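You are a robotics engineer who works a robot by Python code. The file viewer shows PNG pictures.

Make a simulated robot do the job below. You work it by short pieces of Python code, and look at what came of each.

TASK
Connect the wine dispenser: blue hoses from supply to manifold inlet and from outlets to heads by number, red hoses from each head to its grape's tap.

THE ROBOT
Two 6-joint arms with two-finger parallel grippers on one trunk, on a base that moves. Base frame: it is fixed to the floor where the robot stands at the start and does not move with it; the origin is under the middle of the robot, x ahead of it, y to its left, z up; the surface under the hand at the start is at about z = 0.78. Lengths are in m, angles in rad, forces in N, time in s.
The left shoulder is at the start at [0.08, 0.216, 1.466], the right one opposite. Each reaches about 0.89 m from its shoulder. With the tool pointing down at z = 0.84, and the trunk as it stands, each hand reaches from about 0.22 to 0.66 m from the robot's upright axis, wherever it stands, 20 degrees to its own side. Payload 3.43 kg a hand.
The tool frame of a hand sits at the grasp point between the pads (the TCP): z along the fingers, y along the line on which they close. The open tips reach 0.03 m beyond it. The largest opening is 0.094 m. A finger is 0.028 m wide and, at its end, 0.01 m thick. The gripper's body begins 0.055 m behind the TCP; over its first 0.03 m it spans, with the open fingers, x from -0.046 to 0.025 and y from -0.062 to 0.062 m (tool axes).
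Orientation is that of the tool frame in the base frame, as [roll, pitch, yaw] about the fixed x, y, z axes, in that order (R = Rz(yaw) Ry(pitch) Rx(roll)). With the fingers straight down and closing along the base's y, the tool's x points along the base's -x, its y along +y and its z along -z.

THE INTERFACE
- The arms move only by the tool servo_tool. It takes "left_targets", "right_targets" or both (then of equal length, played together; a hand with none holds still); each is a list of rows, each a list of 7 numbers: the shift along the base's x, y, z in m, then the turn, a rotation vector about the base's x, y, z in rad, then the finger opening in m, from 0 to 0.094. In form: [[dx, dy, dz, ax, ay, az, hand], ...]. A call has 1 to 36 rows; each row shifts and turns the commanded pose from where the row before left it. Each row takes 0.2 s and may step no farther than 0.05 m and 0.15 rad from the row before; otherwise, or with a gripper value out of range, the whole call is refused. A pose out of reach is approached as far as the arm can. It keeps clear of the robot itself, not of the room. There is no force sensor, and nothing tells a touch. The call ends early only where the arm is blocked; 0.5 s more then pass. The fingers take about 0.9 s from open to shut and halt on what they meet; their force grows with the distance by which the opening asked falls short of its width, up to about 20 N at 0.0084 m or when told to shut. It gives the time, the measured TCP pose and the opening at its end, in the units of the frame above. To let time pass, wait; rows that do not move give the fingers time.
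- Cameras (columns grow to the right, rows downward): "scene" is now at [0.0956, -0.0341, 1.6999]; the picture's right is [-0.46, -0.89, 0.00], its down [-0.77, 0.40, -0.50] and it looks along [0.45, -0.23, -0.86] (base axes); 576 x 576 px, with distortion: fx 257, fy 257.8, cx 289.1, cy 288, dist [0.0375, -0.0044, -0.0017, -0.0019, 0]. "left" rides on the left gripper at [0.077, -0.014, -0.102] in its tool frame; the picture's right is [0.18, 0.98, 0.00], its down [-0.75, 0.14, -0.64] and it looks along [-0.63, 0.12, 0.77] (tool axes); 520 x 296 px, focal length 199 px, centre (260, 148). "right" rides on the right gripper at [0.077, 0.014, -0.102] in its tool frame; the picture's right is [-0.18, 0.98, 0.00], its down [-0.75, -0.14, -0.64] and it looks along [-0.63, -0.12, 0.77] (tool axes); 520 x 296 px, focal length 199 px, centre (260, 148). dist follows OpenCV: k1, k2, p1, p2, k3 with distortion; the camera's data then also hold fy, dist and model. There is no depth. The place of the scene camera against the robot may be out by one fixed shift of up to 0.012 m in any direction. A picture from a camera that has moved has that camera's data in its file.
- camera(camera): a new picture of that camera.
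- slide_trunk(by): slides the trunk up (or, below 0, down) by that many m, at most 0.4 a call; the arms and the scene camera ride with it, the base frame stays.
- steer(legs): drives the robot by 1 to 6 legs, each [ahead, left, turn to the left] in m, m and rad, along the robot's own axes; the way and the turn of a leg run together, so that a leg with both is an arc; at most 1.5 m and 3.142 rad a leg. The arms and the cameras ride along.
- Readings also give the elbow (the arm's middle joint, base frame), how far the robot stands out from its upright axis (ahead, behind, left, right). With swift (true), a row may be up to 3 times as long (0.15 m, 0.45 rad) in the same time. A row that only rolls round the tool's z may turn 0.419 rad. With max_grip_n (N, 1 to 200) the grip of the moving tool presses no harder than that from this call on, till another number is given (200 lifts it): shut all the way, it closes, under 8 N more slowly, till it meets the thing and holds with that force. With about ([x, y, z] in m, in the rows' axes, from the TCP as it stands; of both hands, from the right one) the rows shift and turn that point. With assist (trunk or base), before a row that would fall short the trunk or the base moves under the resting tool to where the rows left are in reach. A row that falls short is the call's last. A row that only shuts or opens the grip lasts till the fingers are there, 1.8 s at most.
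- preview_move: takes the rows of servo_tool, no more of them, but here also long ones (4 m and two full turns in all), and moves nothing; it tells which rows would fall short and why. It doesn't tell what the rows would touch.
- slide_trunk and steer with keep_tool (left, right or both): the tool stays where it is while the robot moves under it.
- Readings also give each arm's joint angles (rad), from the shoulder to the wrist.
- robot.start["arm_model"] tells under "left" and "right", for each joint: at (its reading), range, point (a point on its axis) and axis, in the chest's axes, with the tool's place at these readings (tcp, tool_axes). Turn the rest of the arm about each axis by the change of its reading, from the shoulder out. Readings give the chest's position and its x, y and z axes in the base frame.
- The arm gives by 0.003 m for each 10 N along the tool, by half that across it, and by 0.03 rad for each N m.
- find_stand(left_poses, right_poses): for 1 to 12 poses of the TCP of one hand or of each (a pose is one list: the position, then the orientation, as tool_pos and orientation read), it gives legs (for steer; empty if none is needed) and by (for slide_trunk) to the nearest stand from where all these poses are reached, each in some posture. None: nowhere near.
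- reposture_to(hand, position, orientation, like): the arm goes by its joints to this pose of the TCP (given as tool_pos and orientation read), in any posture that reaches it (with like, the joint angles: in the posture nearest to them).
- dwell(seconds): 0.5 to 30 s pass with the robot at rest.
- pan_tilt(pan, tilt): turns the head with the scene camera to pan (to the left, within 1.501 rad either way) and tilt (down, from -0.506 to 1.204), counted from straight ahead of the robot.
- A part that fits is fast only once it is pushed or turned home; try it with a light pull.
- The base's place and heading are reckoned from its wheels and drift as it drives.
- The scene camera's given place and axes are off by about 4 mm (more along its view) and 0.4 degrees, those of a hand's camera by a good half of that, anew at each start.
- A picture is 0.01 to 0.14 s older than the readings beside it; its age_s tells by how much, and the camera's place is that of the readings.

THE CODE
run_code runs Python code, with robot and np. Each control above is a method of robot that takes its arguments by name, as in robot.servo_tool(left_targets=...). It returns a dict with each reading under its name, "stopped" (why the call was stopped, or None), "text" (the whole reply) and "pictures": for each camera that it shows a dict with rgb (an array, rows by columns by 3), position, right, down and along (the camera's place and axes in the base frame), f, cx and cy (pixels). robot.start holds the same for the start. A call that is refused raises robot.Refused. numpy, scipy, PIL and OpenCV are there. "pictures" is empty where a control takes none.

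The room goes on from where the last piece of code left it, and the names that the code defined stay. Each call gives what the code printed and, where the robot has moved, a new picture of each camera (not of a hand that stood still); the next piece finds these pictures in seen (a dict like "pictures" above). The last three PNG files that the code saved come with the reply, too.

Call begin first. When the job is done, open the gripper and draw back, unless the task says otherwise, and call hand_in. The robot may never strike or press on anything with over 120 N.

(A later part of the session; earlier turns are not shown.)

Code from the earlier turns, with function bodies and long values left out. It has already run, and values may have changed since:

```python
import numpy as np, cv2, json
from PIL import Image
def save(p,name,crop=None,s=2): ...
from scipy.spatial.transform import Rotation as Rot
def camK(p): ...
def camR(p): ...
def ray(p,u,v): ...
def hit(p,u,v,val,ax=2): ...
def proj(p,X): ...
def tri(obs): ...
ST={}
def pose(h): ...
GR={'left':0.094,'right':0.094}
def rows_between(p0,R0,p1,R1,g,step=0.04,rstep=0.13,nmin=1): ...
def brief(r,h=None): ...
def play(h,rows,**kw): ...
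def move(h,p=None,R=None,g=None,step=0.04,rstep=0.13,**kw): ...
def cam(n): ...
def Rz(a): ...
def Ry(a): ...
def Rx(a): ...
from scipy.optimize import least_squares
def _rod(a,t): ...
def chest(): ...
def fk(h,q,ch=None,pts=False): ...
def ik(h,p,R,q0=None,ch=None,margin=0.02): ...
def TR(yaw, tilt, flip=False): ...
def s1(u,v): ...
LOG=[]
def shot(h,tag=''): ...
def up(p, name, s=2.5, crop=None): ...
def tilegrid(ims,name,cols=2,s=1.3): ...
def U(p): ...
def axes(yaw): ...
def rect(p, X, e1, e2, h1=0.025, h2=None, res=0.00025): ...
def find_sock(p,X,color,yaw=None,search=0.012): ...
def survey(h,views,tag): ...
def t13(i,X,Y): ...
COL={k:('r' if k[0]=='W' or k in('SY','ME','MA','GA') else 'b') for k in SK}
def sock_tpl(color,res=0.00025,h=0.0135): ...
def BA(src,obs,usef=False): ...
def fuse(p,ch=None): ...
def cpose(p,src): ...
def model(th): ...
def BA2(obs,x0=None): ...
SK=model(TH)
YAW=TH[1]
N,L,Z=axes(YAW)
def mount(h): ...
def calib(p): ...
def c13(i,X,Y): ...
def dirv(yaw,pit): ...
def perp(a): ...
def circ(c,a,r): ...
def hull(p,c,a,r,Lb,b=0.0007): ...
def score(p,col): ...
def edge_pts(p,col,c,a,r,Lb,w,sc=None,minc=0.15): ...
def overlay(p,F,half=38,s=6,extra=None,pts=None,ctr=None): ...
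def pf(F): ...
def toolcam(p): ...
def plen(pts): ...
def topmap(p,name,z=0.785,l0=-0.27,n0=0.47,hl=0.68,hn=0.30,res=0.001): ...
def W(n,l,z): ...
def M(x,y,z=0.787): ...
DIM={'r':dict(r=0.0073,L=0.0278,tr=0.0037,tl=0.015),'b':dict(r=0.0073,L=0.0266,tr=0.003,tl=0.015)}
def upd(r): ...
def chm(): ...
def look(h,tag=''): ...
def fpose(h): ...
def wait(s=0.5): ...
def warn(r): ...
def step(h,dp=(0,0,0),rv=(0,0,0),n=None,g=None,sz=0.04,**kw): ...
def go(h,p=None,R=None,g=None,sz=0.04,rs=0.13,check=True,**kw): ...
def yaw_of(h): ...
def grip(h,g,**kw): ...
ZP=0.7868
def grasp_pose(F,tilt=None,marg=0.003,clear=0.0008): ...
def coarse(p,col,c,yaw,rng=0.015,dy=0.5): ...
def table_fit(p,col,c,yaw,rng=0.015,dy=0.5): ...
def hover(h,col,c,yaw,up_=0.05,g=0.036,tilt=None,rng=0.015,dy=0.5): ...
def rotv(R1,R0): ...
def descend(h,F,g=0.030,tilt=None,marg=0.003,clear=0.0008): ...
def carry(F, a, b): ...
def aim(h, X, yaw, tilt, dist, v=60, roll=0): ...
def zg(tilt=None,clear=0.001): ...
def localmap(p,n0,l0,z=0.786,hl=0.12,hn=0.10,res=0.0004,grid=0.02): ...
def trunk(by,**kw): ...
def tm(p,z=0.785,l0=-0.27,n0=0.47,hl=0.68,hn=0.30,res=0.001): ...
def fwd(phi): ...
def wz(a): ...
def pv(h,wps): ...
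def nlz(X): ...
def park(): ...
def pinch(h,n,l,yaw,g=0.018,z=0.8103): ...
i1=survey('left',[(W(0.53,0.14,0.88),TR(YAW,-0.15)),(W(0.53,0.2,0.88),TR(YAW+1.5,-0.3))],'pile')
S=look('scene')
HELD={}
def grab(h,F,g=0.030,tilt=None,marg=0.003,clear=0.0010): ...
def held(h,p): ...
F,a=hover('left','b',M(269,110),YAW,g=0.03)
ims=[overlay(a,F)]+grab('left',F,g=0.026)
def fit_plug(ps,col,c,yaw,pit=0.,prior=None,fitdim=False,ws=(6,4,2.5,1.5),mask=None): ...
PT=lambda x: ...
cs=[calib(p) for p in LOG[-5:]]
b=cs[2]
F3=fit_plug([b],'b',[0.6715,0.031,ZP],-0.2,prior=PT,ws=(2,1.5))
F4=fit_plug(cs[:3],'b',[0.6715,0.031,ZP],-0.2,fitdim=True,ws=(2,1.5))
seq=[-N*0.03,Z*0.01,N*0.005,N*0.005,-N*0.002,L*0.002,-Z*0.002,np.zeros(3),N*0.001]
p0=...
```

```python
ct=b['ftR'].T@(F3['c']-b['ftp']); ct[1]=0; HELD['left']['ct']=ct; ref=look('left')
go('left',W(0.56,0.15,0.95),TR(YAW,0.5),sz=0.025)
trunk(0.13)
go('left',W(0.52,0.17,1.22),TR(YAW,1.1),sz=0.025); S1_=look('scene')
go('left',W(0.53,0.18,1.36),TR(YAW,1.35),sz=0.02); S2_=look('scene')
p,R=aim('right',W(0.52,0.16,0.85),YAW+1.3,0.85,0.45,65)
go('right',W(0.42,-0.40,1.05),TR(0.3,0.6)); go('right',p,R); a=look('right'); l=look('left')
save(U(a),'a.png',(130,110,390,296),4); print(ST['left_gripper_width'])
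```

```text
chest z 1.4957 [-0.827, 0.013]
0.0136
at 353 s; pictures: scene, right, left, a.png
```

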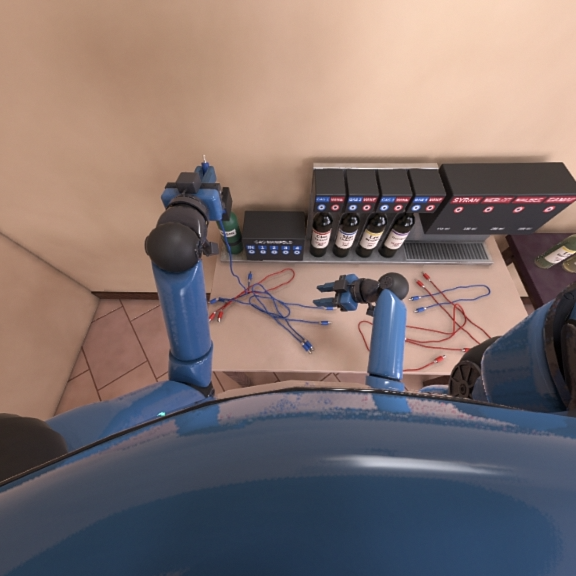

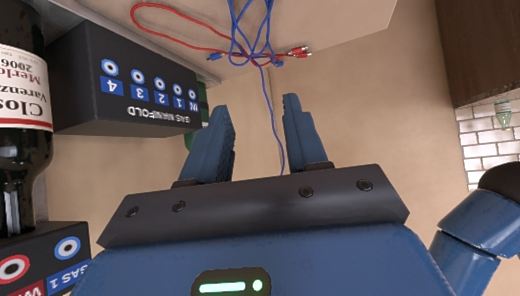

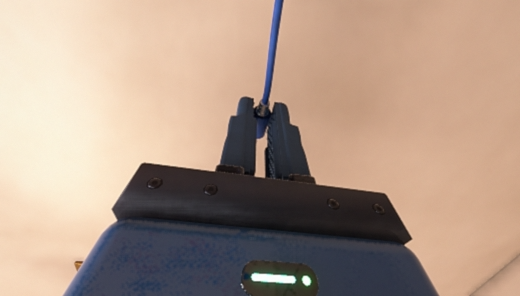

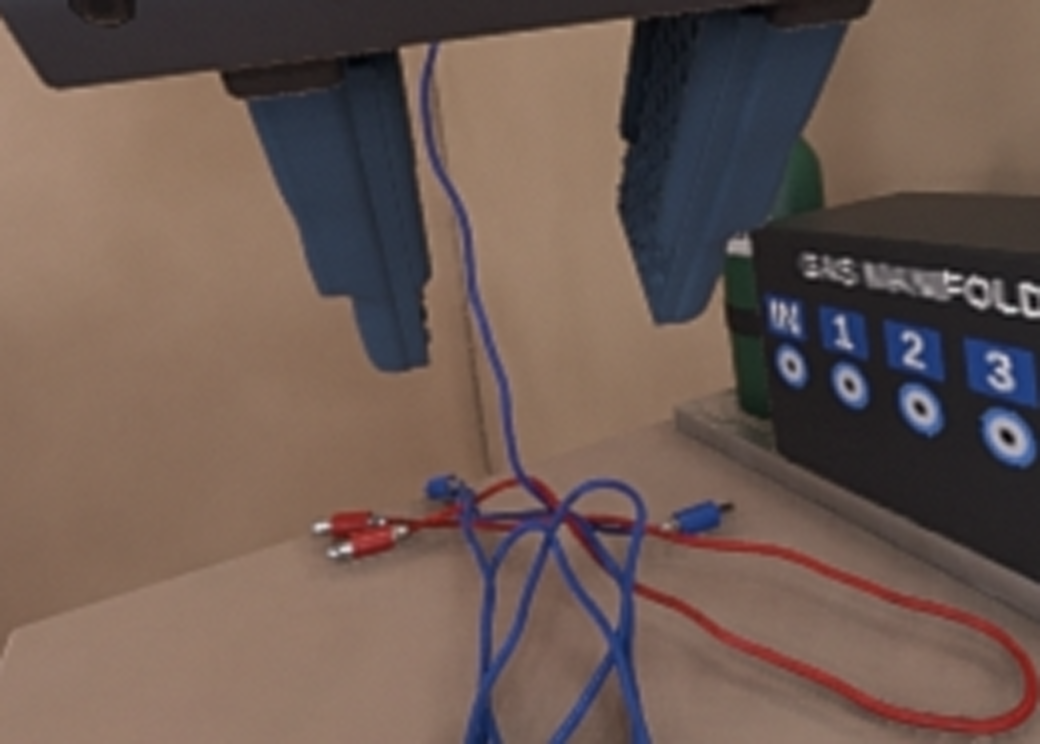

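```python
go('left',W(0.53,0.17,1.44),TR(YAW,1.45),sz=0.015); a=look('right')
go('left',W(0.53,0.17,1.52),TR(YAW,1.55),sz=0.015); b=look('right')
tilegrid([U(x)[130:296,150:370] for x in(a,b)],'a.png',2,3); print(ST['left_gripper_width'])
```

```text
0.0136
at 357 s; pictures: scene, left, a.png
```

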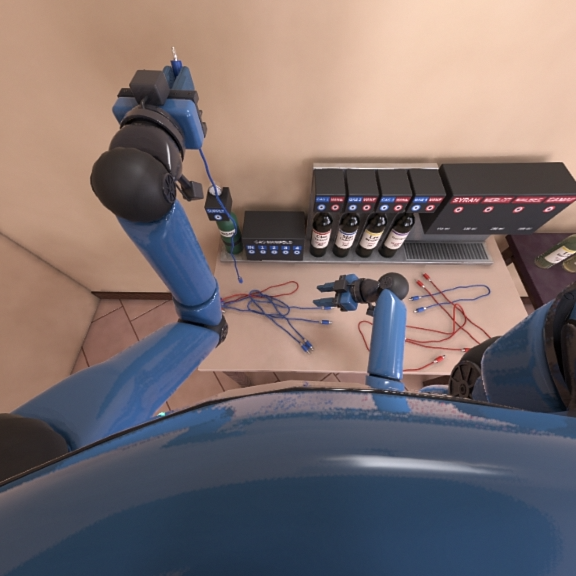

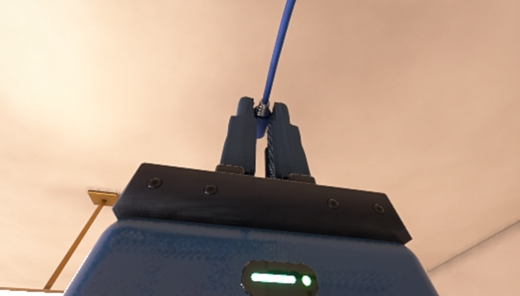

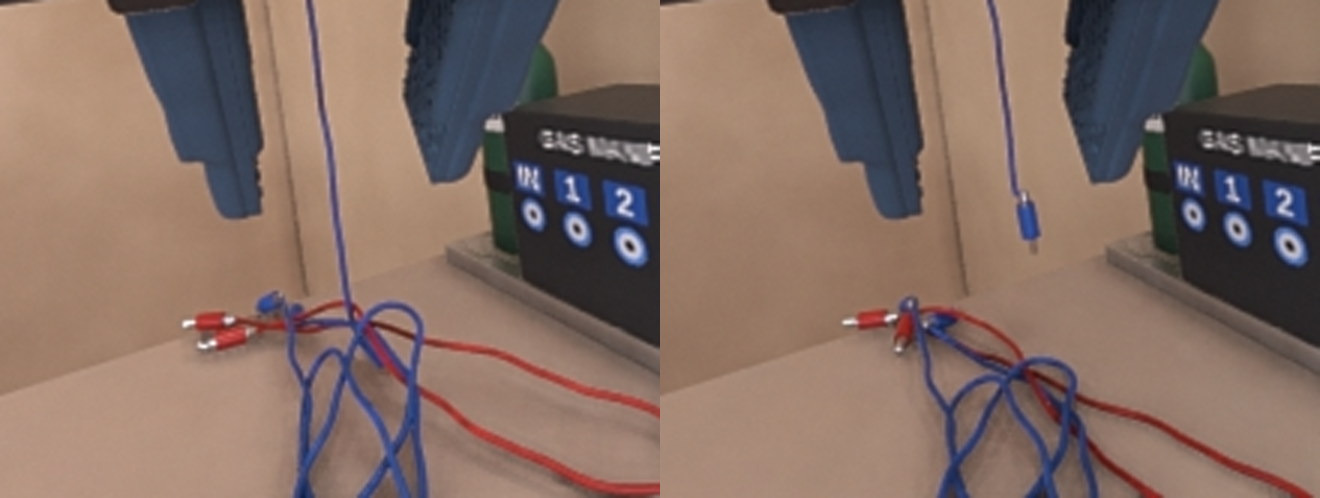

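```python
go('right',W(0.45,-0.33,1.03),TR(YAW+1.0,0.85))
go('left',W(0.61,-0.05,1.50),TR(YAW-0.2,1.5),sz=0.015); wait(2.5)
go('left',W(0.62,-0.04,1.44),TR(YAW-0.2,1.45),sz=0.015)
go('left',W(0.62,0.06,1.36),TR(YAW,1.25),sz=0.015)
go('left',W(0.60,0.22,1.16),TR(YAW,0.7),sz=0.02)
go('left',W(0.60,0.24,1.09),TR(YAW,0.35),sz=0.02)
l=look('left'); S=look('scene'); Image.fromarray(tm(S)).save('b.png')
tilegrid([overlay(ref,held('left',ref)),overlay(l,held('left',l))],'a.png',2,1); brief(ST,'left')
```

```text
left [0.6311 0.1422 1.0877] [3.139 0.35  2.978] w 0.0136 q [-0.127, 0.419, 0.0, 1.59, 0.009, -1.66, -0.031]
t 381.5 stopped None
at 382 s; pictures: scene, right, left, b.png, a.png
```

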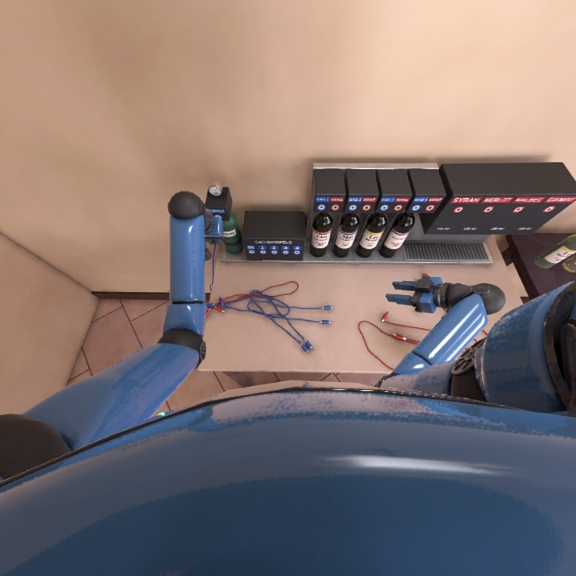

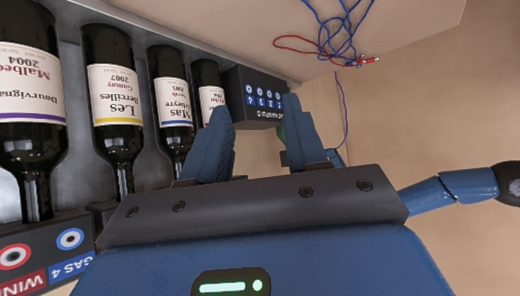

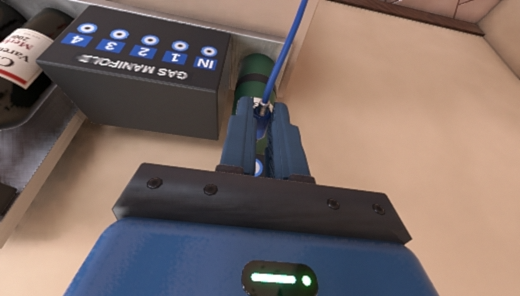

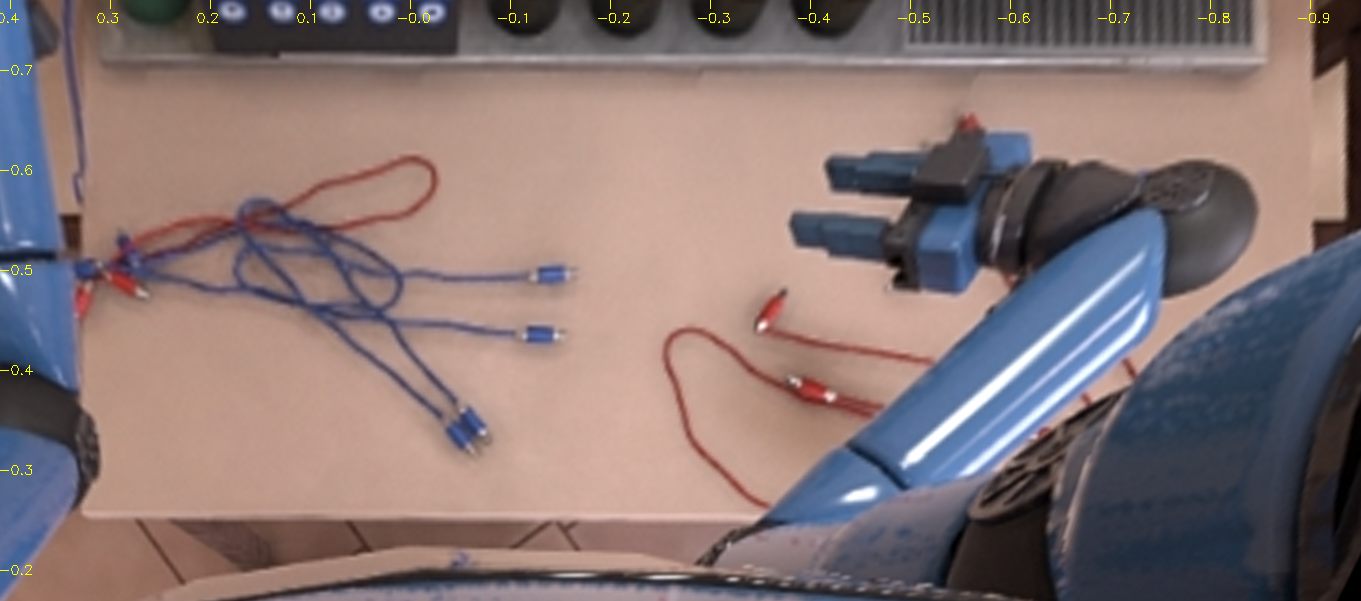

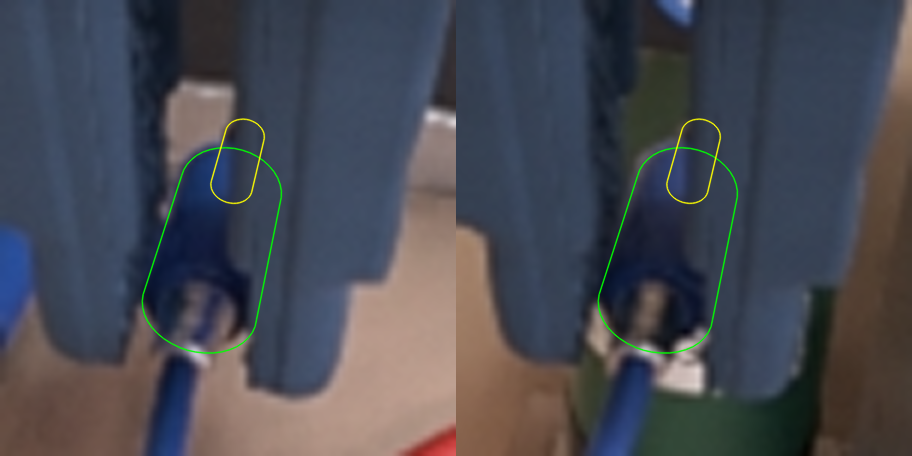

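```python
p,R=aim('right',W(0.55,0.27,0.80),YAW+1.45,0.6,0.36,65); print(nlz(p),ik('right',p,R))
go('right',W(0.5,-0.1,1.0),TR(YAW+1.3,0.7)); go('right',p,R); a=look('right'); up(a,'a.png',2.5)
```

```text
[0.5275 0.1139 0.9819] (array([-0.3028,  0.258 ,  0.    ,  1.4207,  0.5044, -1.3488, -1.0183]), np.float64(5.4877481665232216e-14))
at 387 s; pictures: scene, right, a.png
```

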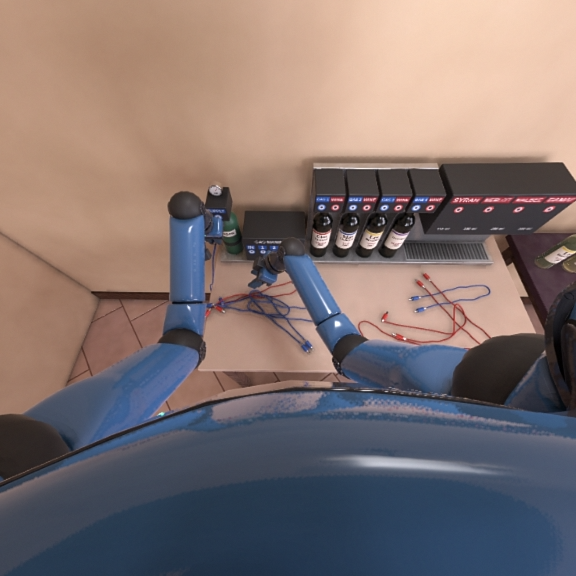

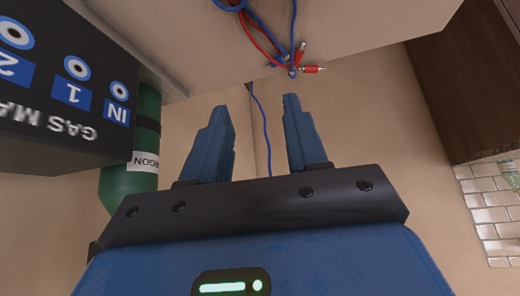

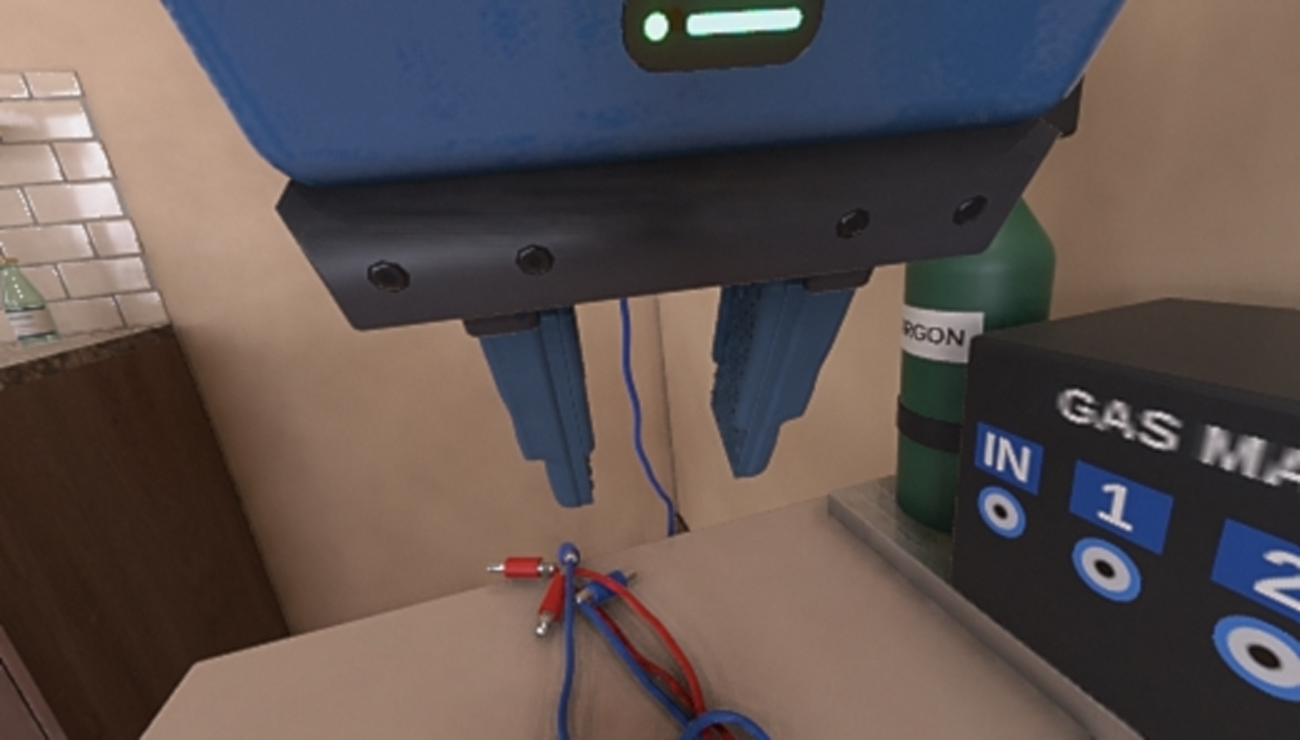

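```python
def smooth(h,p,R=None,T=4.0):
    p0,R0_=fpose(h); R=R0_ if R is None else R; dp=np.array(p)-p0; rv=rotv(R,R0_)
    n=int(max(round(T/0.2),np.ceil(np.linalg.norm(dp)*1.9/0.048),np.ceil(np.linalg.norm(rv)*1.9/0.14))); assert n<=36
    t=np.arange(n+1)/n; s=10*t**3-15*t**4+6*t**5
    q=np.array(ST[h+'_joint angles'])
    for x in s[2::3].tolist()+[1.0]:
        q,e=ik(h,p0+dp*x,Rot.from_rotvec(rv*x).as_matrix()@R0_,q,chm(),margin=0.0)
        if e>0.001: raise RuntimeError('unreachable at %.2f e=%.4f q=%s'%(x,e,q))
    r=play(h,[list(map(float,list(dp*d)+list(rv*d)+[GR[h]])) for d in np.diff(s)])
    if warn(r): raise RuntimeError('move fell short')
    return wait(0.5)
go('right',W(0.42,-0.20,1.02),TR(YAW+1.0,0.85))
smooth('left',W(0.58,0.38,1.15),TR(YAW+0.2,0.6),3)
smooth('left',W(0.58,0.38,1.52),TR(YAW+0.2,1.5),5)
smooth('left',W(0.61,0.02,1.52),TR(YAW-0.2,1.5),6.6); wait(1)
ims=[]
for k in range(4):
    a=look('right'); ims.append(U(a)[100:296,100:420]); wait(0.5)
S=look('scene'); tilegrid(ims,'a.png',2,2)
```

```text
at 411 s; pictures: scene, right, left, a.png
```

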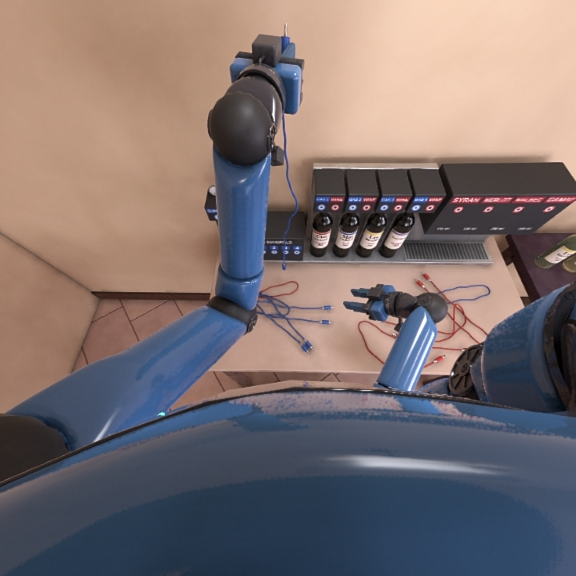

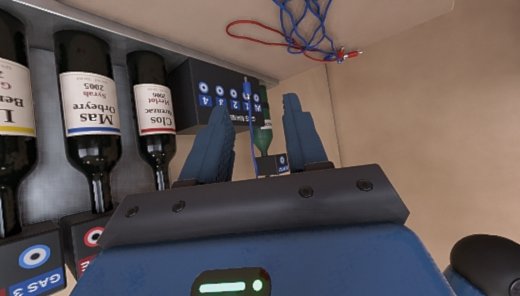

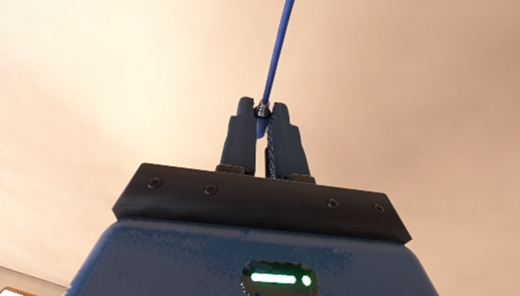

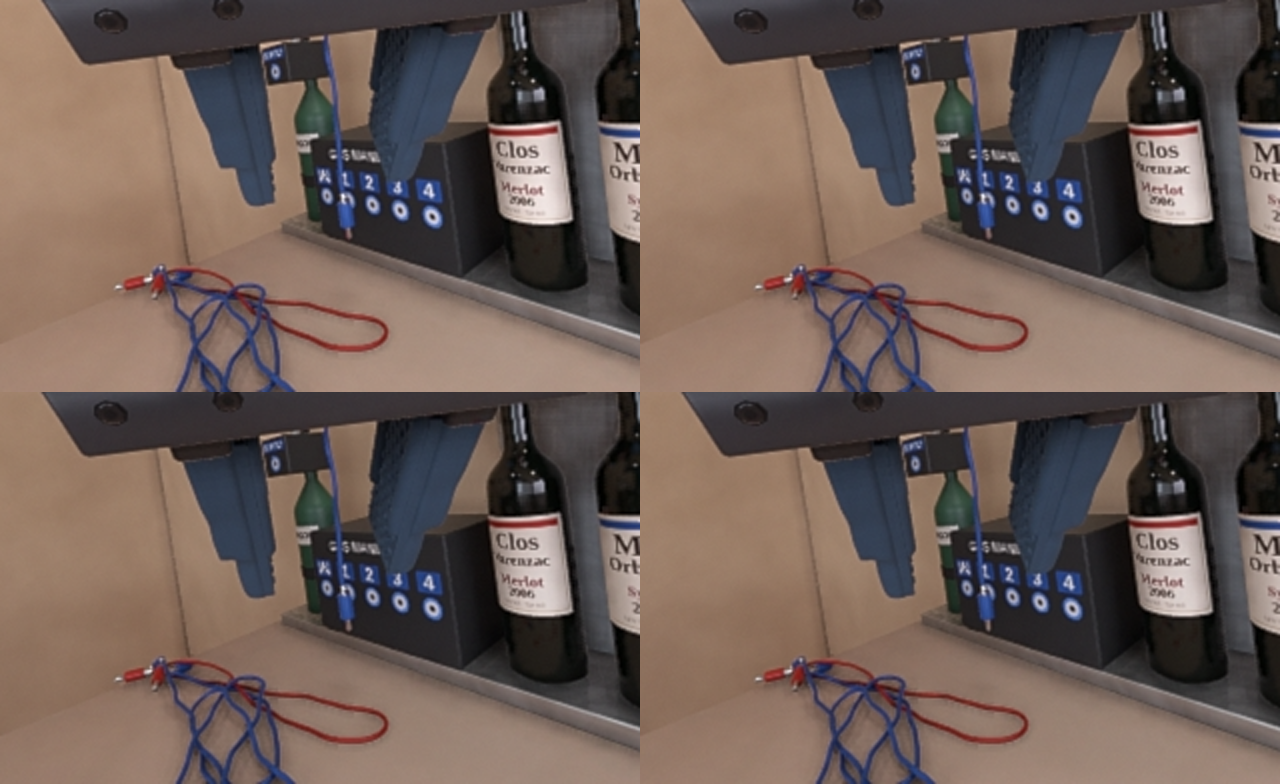

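```python
X,e=tri([(a,519-(100+346/2),295-(100+218/2)),(S,284,266)]); print(nlz(X),e,nlz(fpose('left')[0]))
go('right',W(0.42,-0.38,1.0),TR(YAW+0.8,0.8))
smooth('left',W(0.61,-0.20,1.50),TR(YAW-0.45,1.45),4.4); wait(1); ims=[U(look('right'))[100:296,100:420]]
smooth('left',W(0.61,-0.19,1.42),TR(YAW-0.45,1.35),2); ims.append(U(look('right'))[100:296,100:420])
smooth('left',W(0.61,-0.10,1.33),TR(YAW-0.3,1.15),3); ims.append(U(look('right'))[100:296,100:420])
smooth('left',W(0.61,0.04,1.20),TR(YAW-0.1,0.8),3); ims.append(U(look('right'))[100:296,100:420])
tilegrid(ims,'a.png',2,2)
```

```text
[0.6267 0.0297 0.8786] [array([-0.,  0.]), array([-0.,  0.])] [0.6091 0.0204 1.5203]
at 434 s; pictures: scene, right, left, a.png
```

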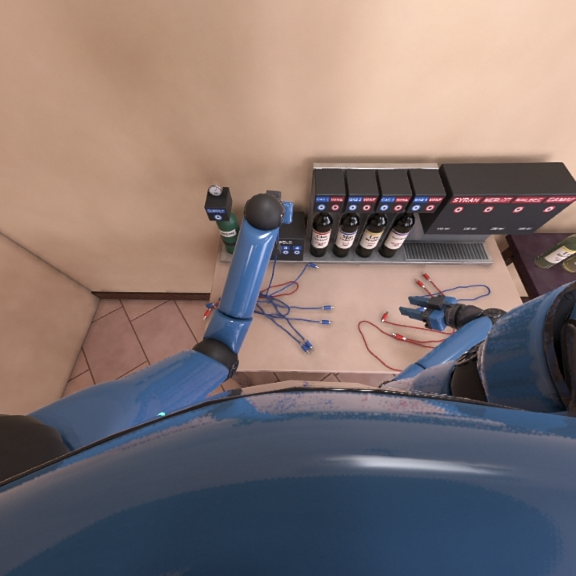

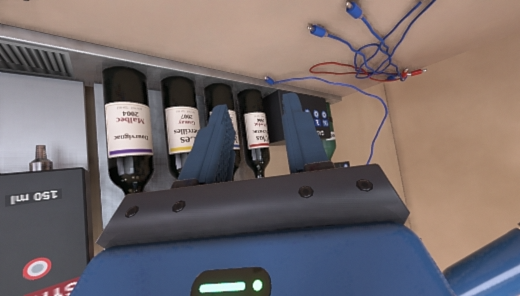

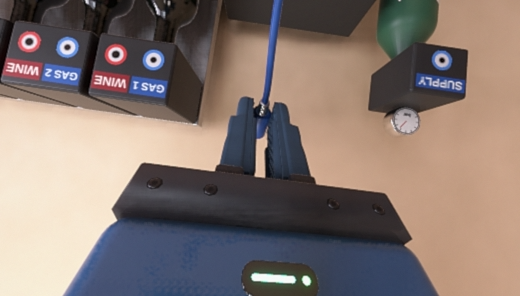

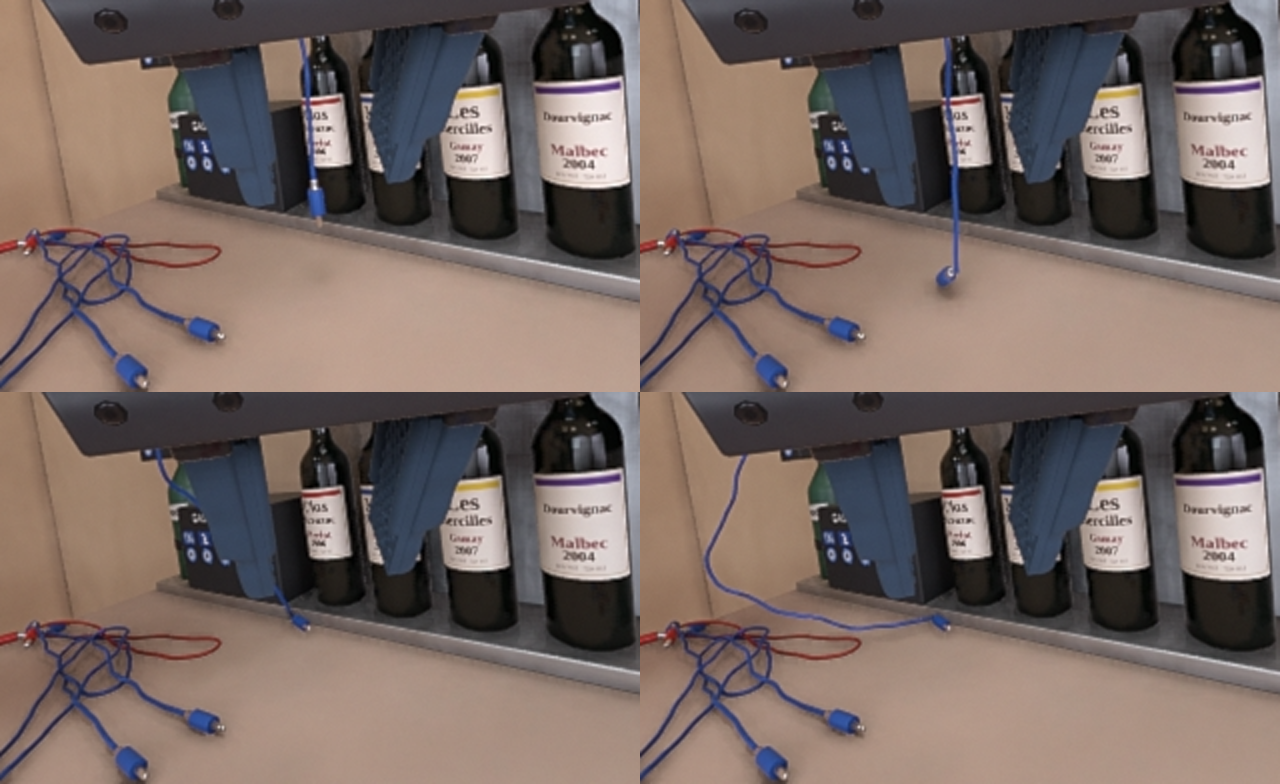

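```python
smooth('left',W(0.42,0.12,1.26),TR(YAW,1.0),3); ims=[U(look('right'))[100:296,100:420]]
smooth('left',W(0.38,0.13,1.28),TR(YAW,1.1),2); a=look('right'); ims.append(U(a)[100:296,100:420])
tilegrid(ims,'a.png',2,2); S=look('scene'); Image.fromarray(tm(S)).save('b.png')
```

```text
Traceback (most recent call last):
  File "code52", line 2, in <module>
    smooth('left',W(0.42,0.12,1.26),TR(YAW,1.0),3); ims=[U(look('right'))[100:296,100:420]]
    ~~~~~~^^^^^^^^^^^^^^^^^^^^^^^^^^^^^^^^^^^^^^^^
  File "code50", line 9, in smooth
    if e>0.001: raise RuntimeError('unreachable at %.2f e=%.4f q=%s'%(x,e,q))
                ^^^^^^^^^^^^^^^^^^^^^^^^^^^^^^^^^^^^^^^^^^^^^^^^^^^^^^^^^^^^^
RuntimeError: unreachable at 1.00 e=0.0063 q=[-0.6481 -0.0498  0.      2.5656 -0.4117 -1.5757  0.2787]
at 434 s; pictures: none, as the robot has not moved
```

```python
smooth('left',W(0.44,0.24,1.20),TR(YAW+0.2,0.9),3); a=look('right'); ims=[U(a)[100:296,100:420]]
tilegrid(ims,'a.png',2,2); S=look('scene'); Image.fromarray(tm(S)).save('b.png')
```

```text
at 438 s; pictures: scene, left, a.png, b.png
```

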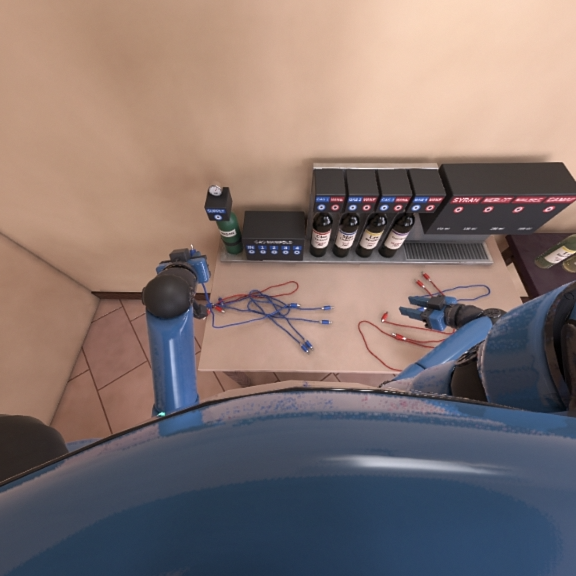

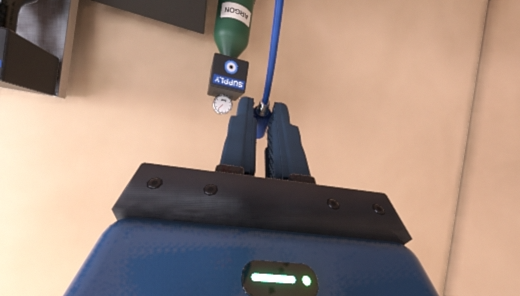

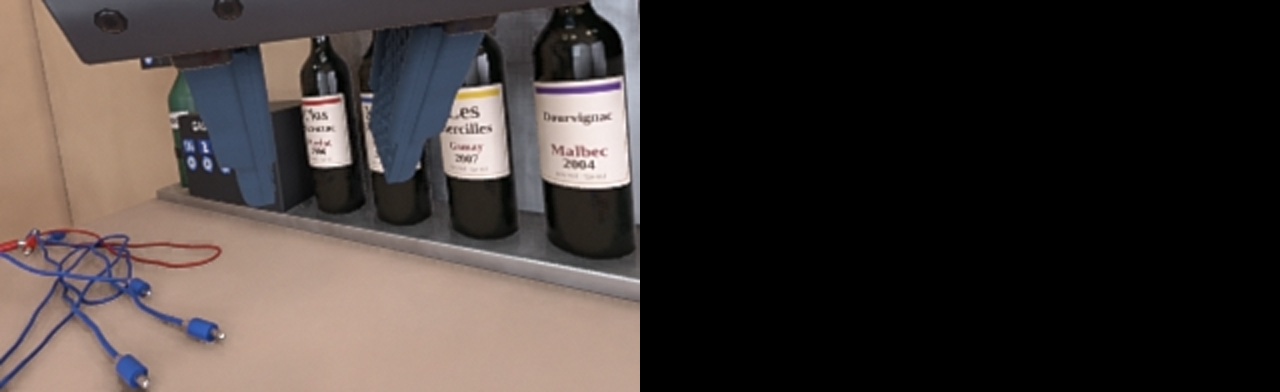

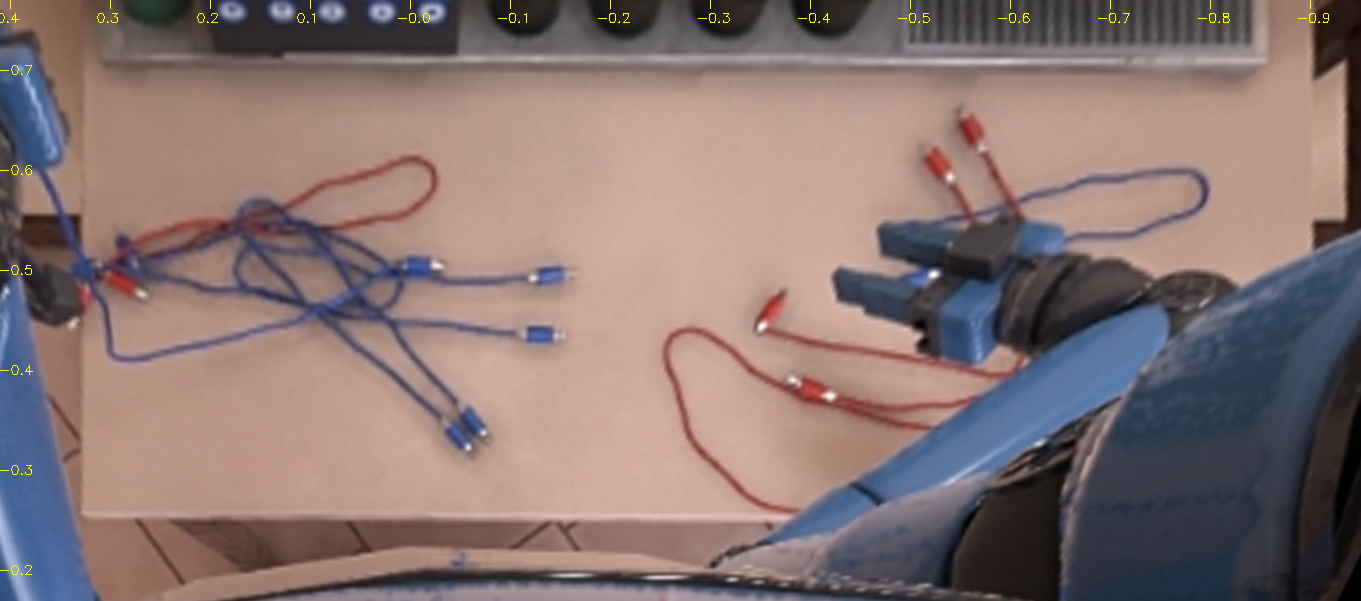

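```python
def ins_pose(h,k,s):
    # tool pose with the plug's tip end s before socket k
    H=HELD[h]; at=H['at']; y=np.array([0,1.,0]); y=y-at*(at@y); y/=np.linalg.norm(y)
    R=np.array([N,L,np.cross(N,L)]).T@np.array([at,y,np.cross(at,y)])
    tip=H['ct']+at*(H['L']/2+DIM[H['col']]['tl'])
    return SK[k]-N*s-R@tip,R
p,R=ins_pose('left','SUP',0.05); smooth('left',p,R,4)
l=look('left'); G=held('left',l)
p,R=aim('right',G['c'],YAW+1.5,1.3,0.22,55); print(nlz(p),ik('right',p,R))
```

```text
[0.625  0.1483 1.1129] (array([-0.1349,  0.4825,  0.    ,  1.1281,  1.2682, -1.2317, -1.4288]), np.float64(5.3681947299976446e-14))
at 443 s; pictures: scene, left
```

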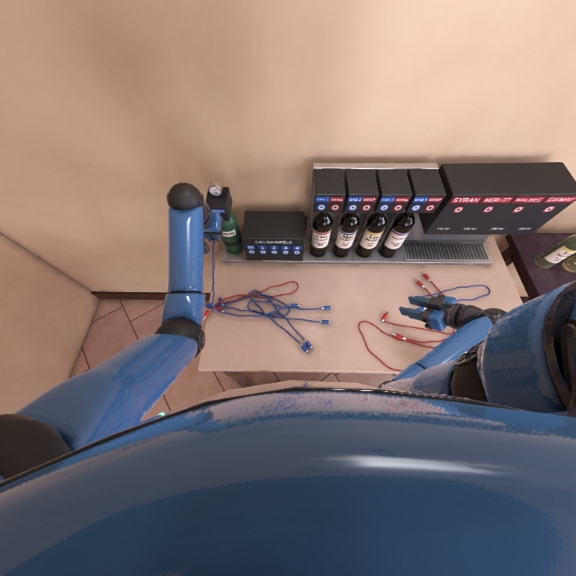

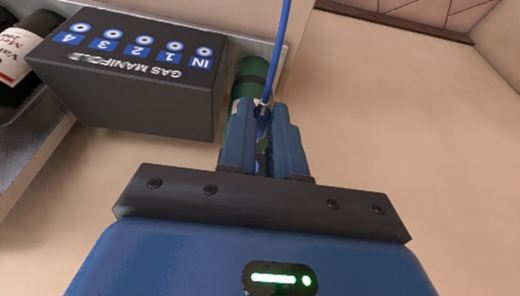

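```python
p,R=aim('right',G['c'],YAW+1.5,1.3,0.255,55)
go('right',W(0.52,-0.12,1.08),TR(YAW+1.3,1.1)); go('right',p,R); a=look('right')
def hole(k,r=None): return circ(SK[k],N,r or (0.0036 if COL[k]=='b' else 0.0046))
tilegrid([overlay(a,G,45,7,extra=[hole('SUP')],ctr=G['c']+N*0.03),overlay(l,G,45,7,extra=[hole('SUP')],ctr=G['c']+N*0.03)],'a.png',2,1)
```

```text
at 448 s; pictures: scene, right, a.png
```

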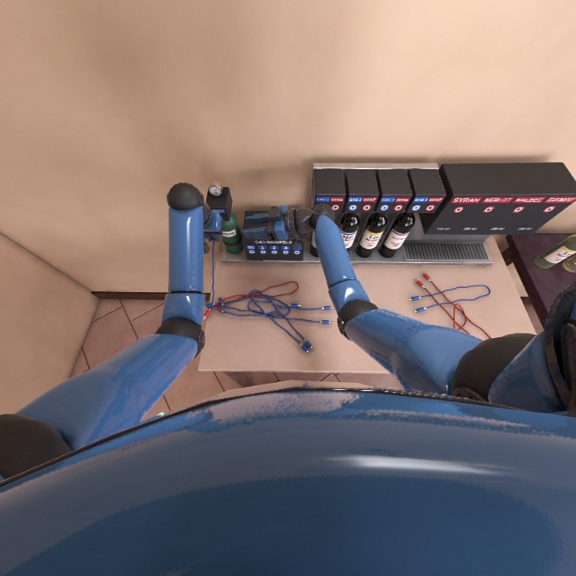

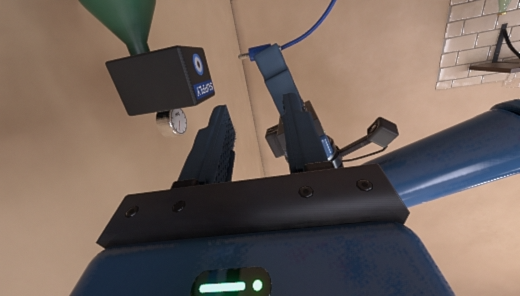

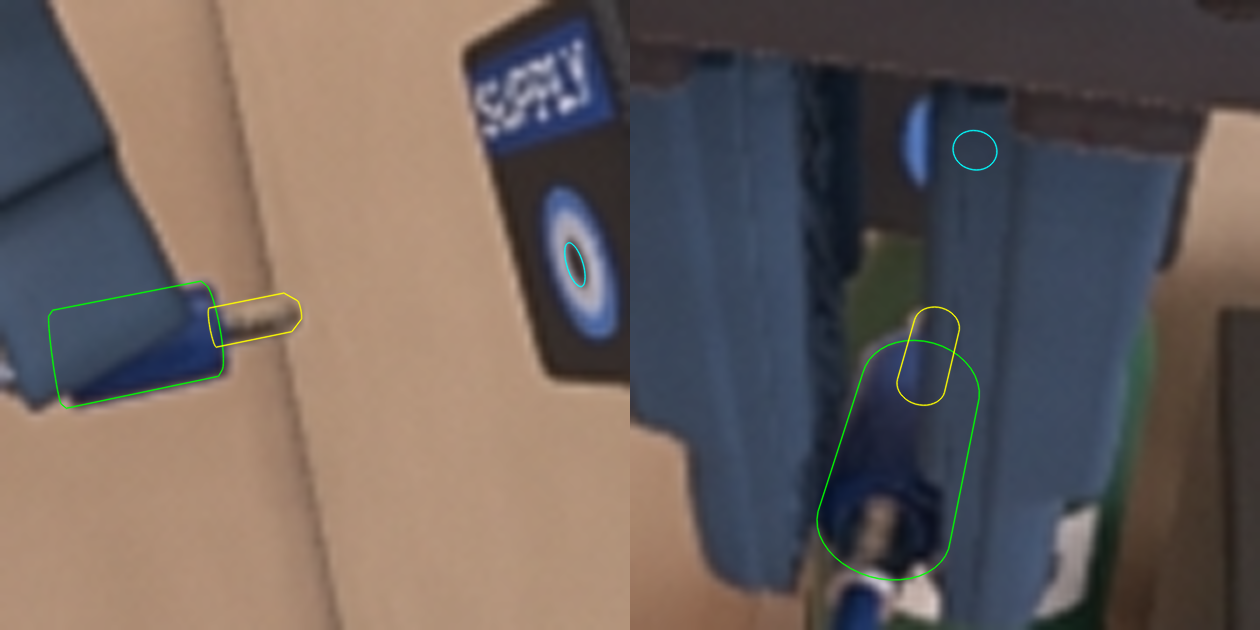

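```python
def tip_err(h,k,p):
    G=held(h,p); tip=G['c']+G['a']*(G['L']/2+DIM[G['col']]['tl'])
    return nlz(tip-SK[k]),np.array([G['a']@L,G['a'][2]])
def align(h,k,s=0.003,back=0.014,tol=0.0006,tries=4):
    p,R=ins_pose(h,k,s+back); go(h,p,R,sz=0.02); x=look(h)
    e,an=tip_err(h,k,x); step(h,N*(-s-e[0])-L*e[1]-Z*e[2],n=4); wait(0.5)
    for t in range(tries):
        x=look(h); e,an=tip_err(h,k,x); print('tip',np.round(e*1000,1),'ang',an)
        if np.hypot(e[1],e[2])<tol or t==tries-1: break
        step(h,-N*back+0.8*(-L*e[1]-Z*e[2]),n=2); step(h,N*(back-s-e[0]),n=4); wait(0.5)
    return x,e
x,e=align('left','SUP'); a=look('right'); G=held('left',x)
tilegrid([overlay(a,G,35,9,extra=[hole('SUP')],ctr=G['c']+N*0.015),overlay(x,G,35,9,extra=[hole('SUP')],ctr=G['c']+N*0.015)],'a.png',2,1)
```

```text
tip [-2.1  0.9 -0.8] ang [-0.0057  0.0001]
tip [-3.2  0.6  0.8] ang [-0.0058  0.0007]
tip [-4.6 -0.1 -0.7] ang [-0.0061 -0.0005]
tip [-1.6 -0.6  1.2] ang [-0.0058  0.0003]
at 459 s; pictures: scene, left, a.png
```

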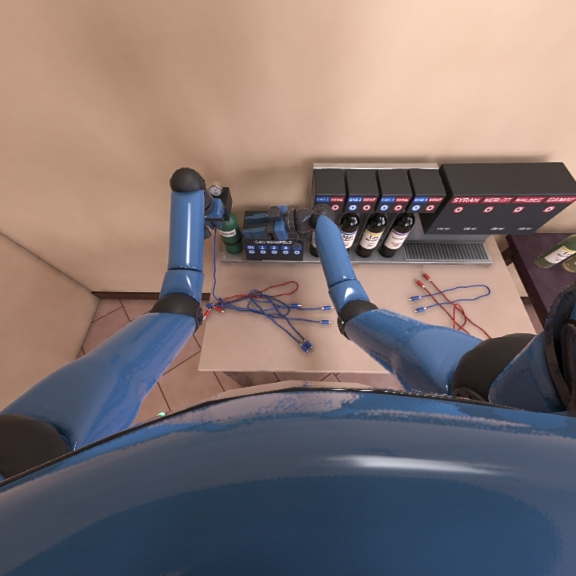

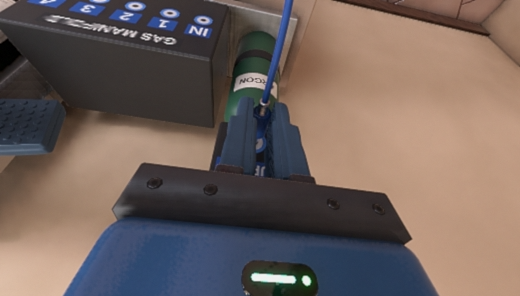

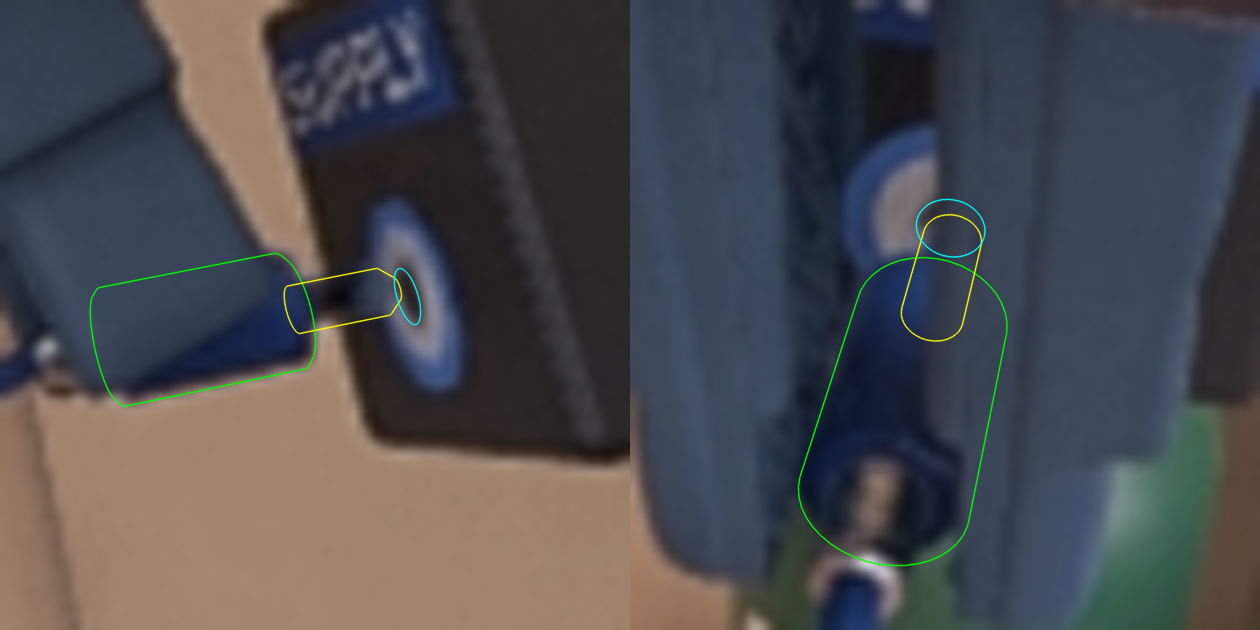

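```python
ims=[]
def rec(h,k,o):
    wait(0.5); x=look(h); e,an=tip_err(h,k,x); print('tip',np.round(e*1000,1),'ang',an,'w',ST[h+'_gripper_width'])
    a=look(o); G=held(h,x); ims.append(overlay(a,G,25,9,extra=[hole(k)],ctr=SK[k]-N*0.012)); return x
step('left',N*0.004-Z*0.001+L*0.0003,n=3); rec('left','SUP','right')
step('left',N*0.005,n=3); rec('left','SUP','right')
step('left',N*0.005,n=3); rec('left','SUP','right')
tilegrid(ims,'a.png',3,1)
```

```text
tip [ 2.6 -0.3 -0.2] ang [-0.0058  0.0006] w 0.0136
tip [ 5.  -0.4  0. ] ang [-0.0091 -0.0016] w 0.0136
tip [ 9.1 -0.9 -0.2] ang [-0.0089 -0.004 ] w 0.0136
at 463 s; pictures: scene, left, a.png
```

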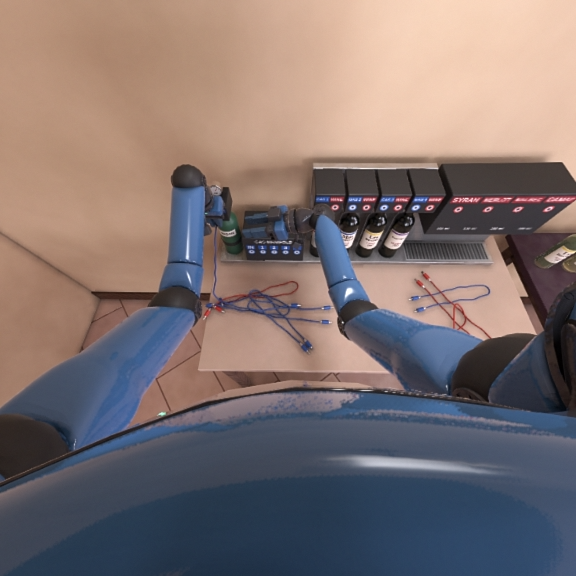

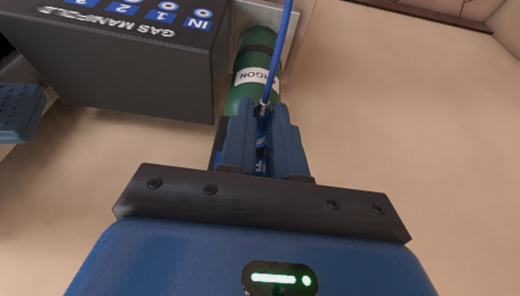

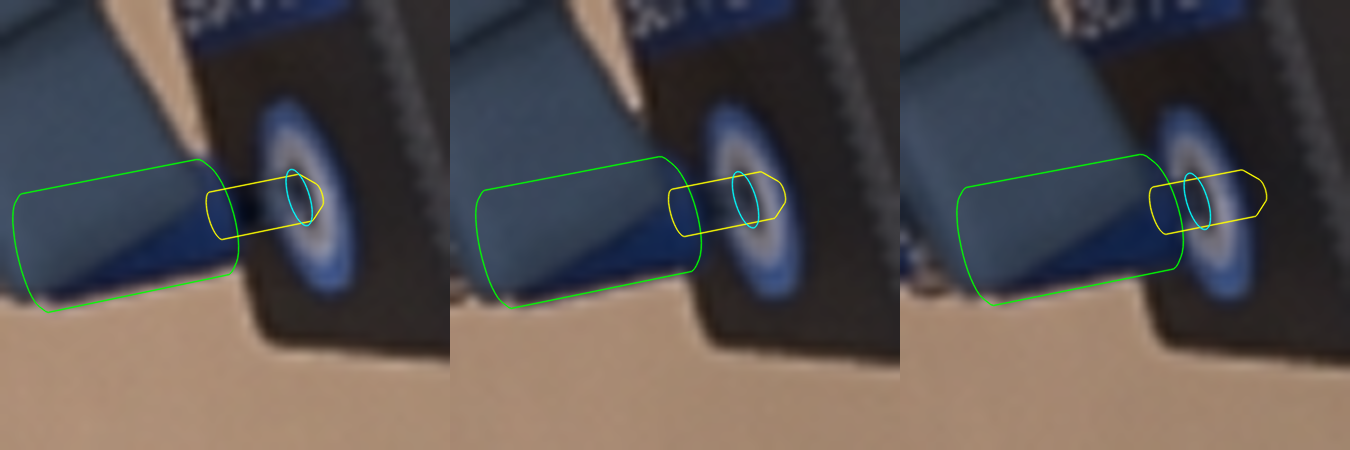

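```python
ims=[]
step('left',N*0.005,n=3); rec('left','SUP','right')
step('left',N*0.004,n=3); rec('left','SUP','right')
step('left',N*0.003,n=3); x=rec('left','SUP','right')
ims.append(overlay(x,held('left',x),25,9))
tilegrid(ims,'a.png',3,1); print(ST['chest position'],ST['chest axes'])
```

```text
tip [11.5 -0.5  0.5] ang [-0.0084 -0.011 ] w 0.0136
tip [15.6 -0.4 -0.7] ang [-0.0067 -0.0139] w 0.0136
tip [16.2 -1.  -0.6] ang [-0.0066 -0.0138] w 0.0136
[-0.003, -0.001, 1.4957] [[1.0, 0.0, 0.003], [0.0, 1.0, -0.0001], [-0.003, 0.0001, 1.0]]
at 467 s; pictures: scene, left, a.png
```

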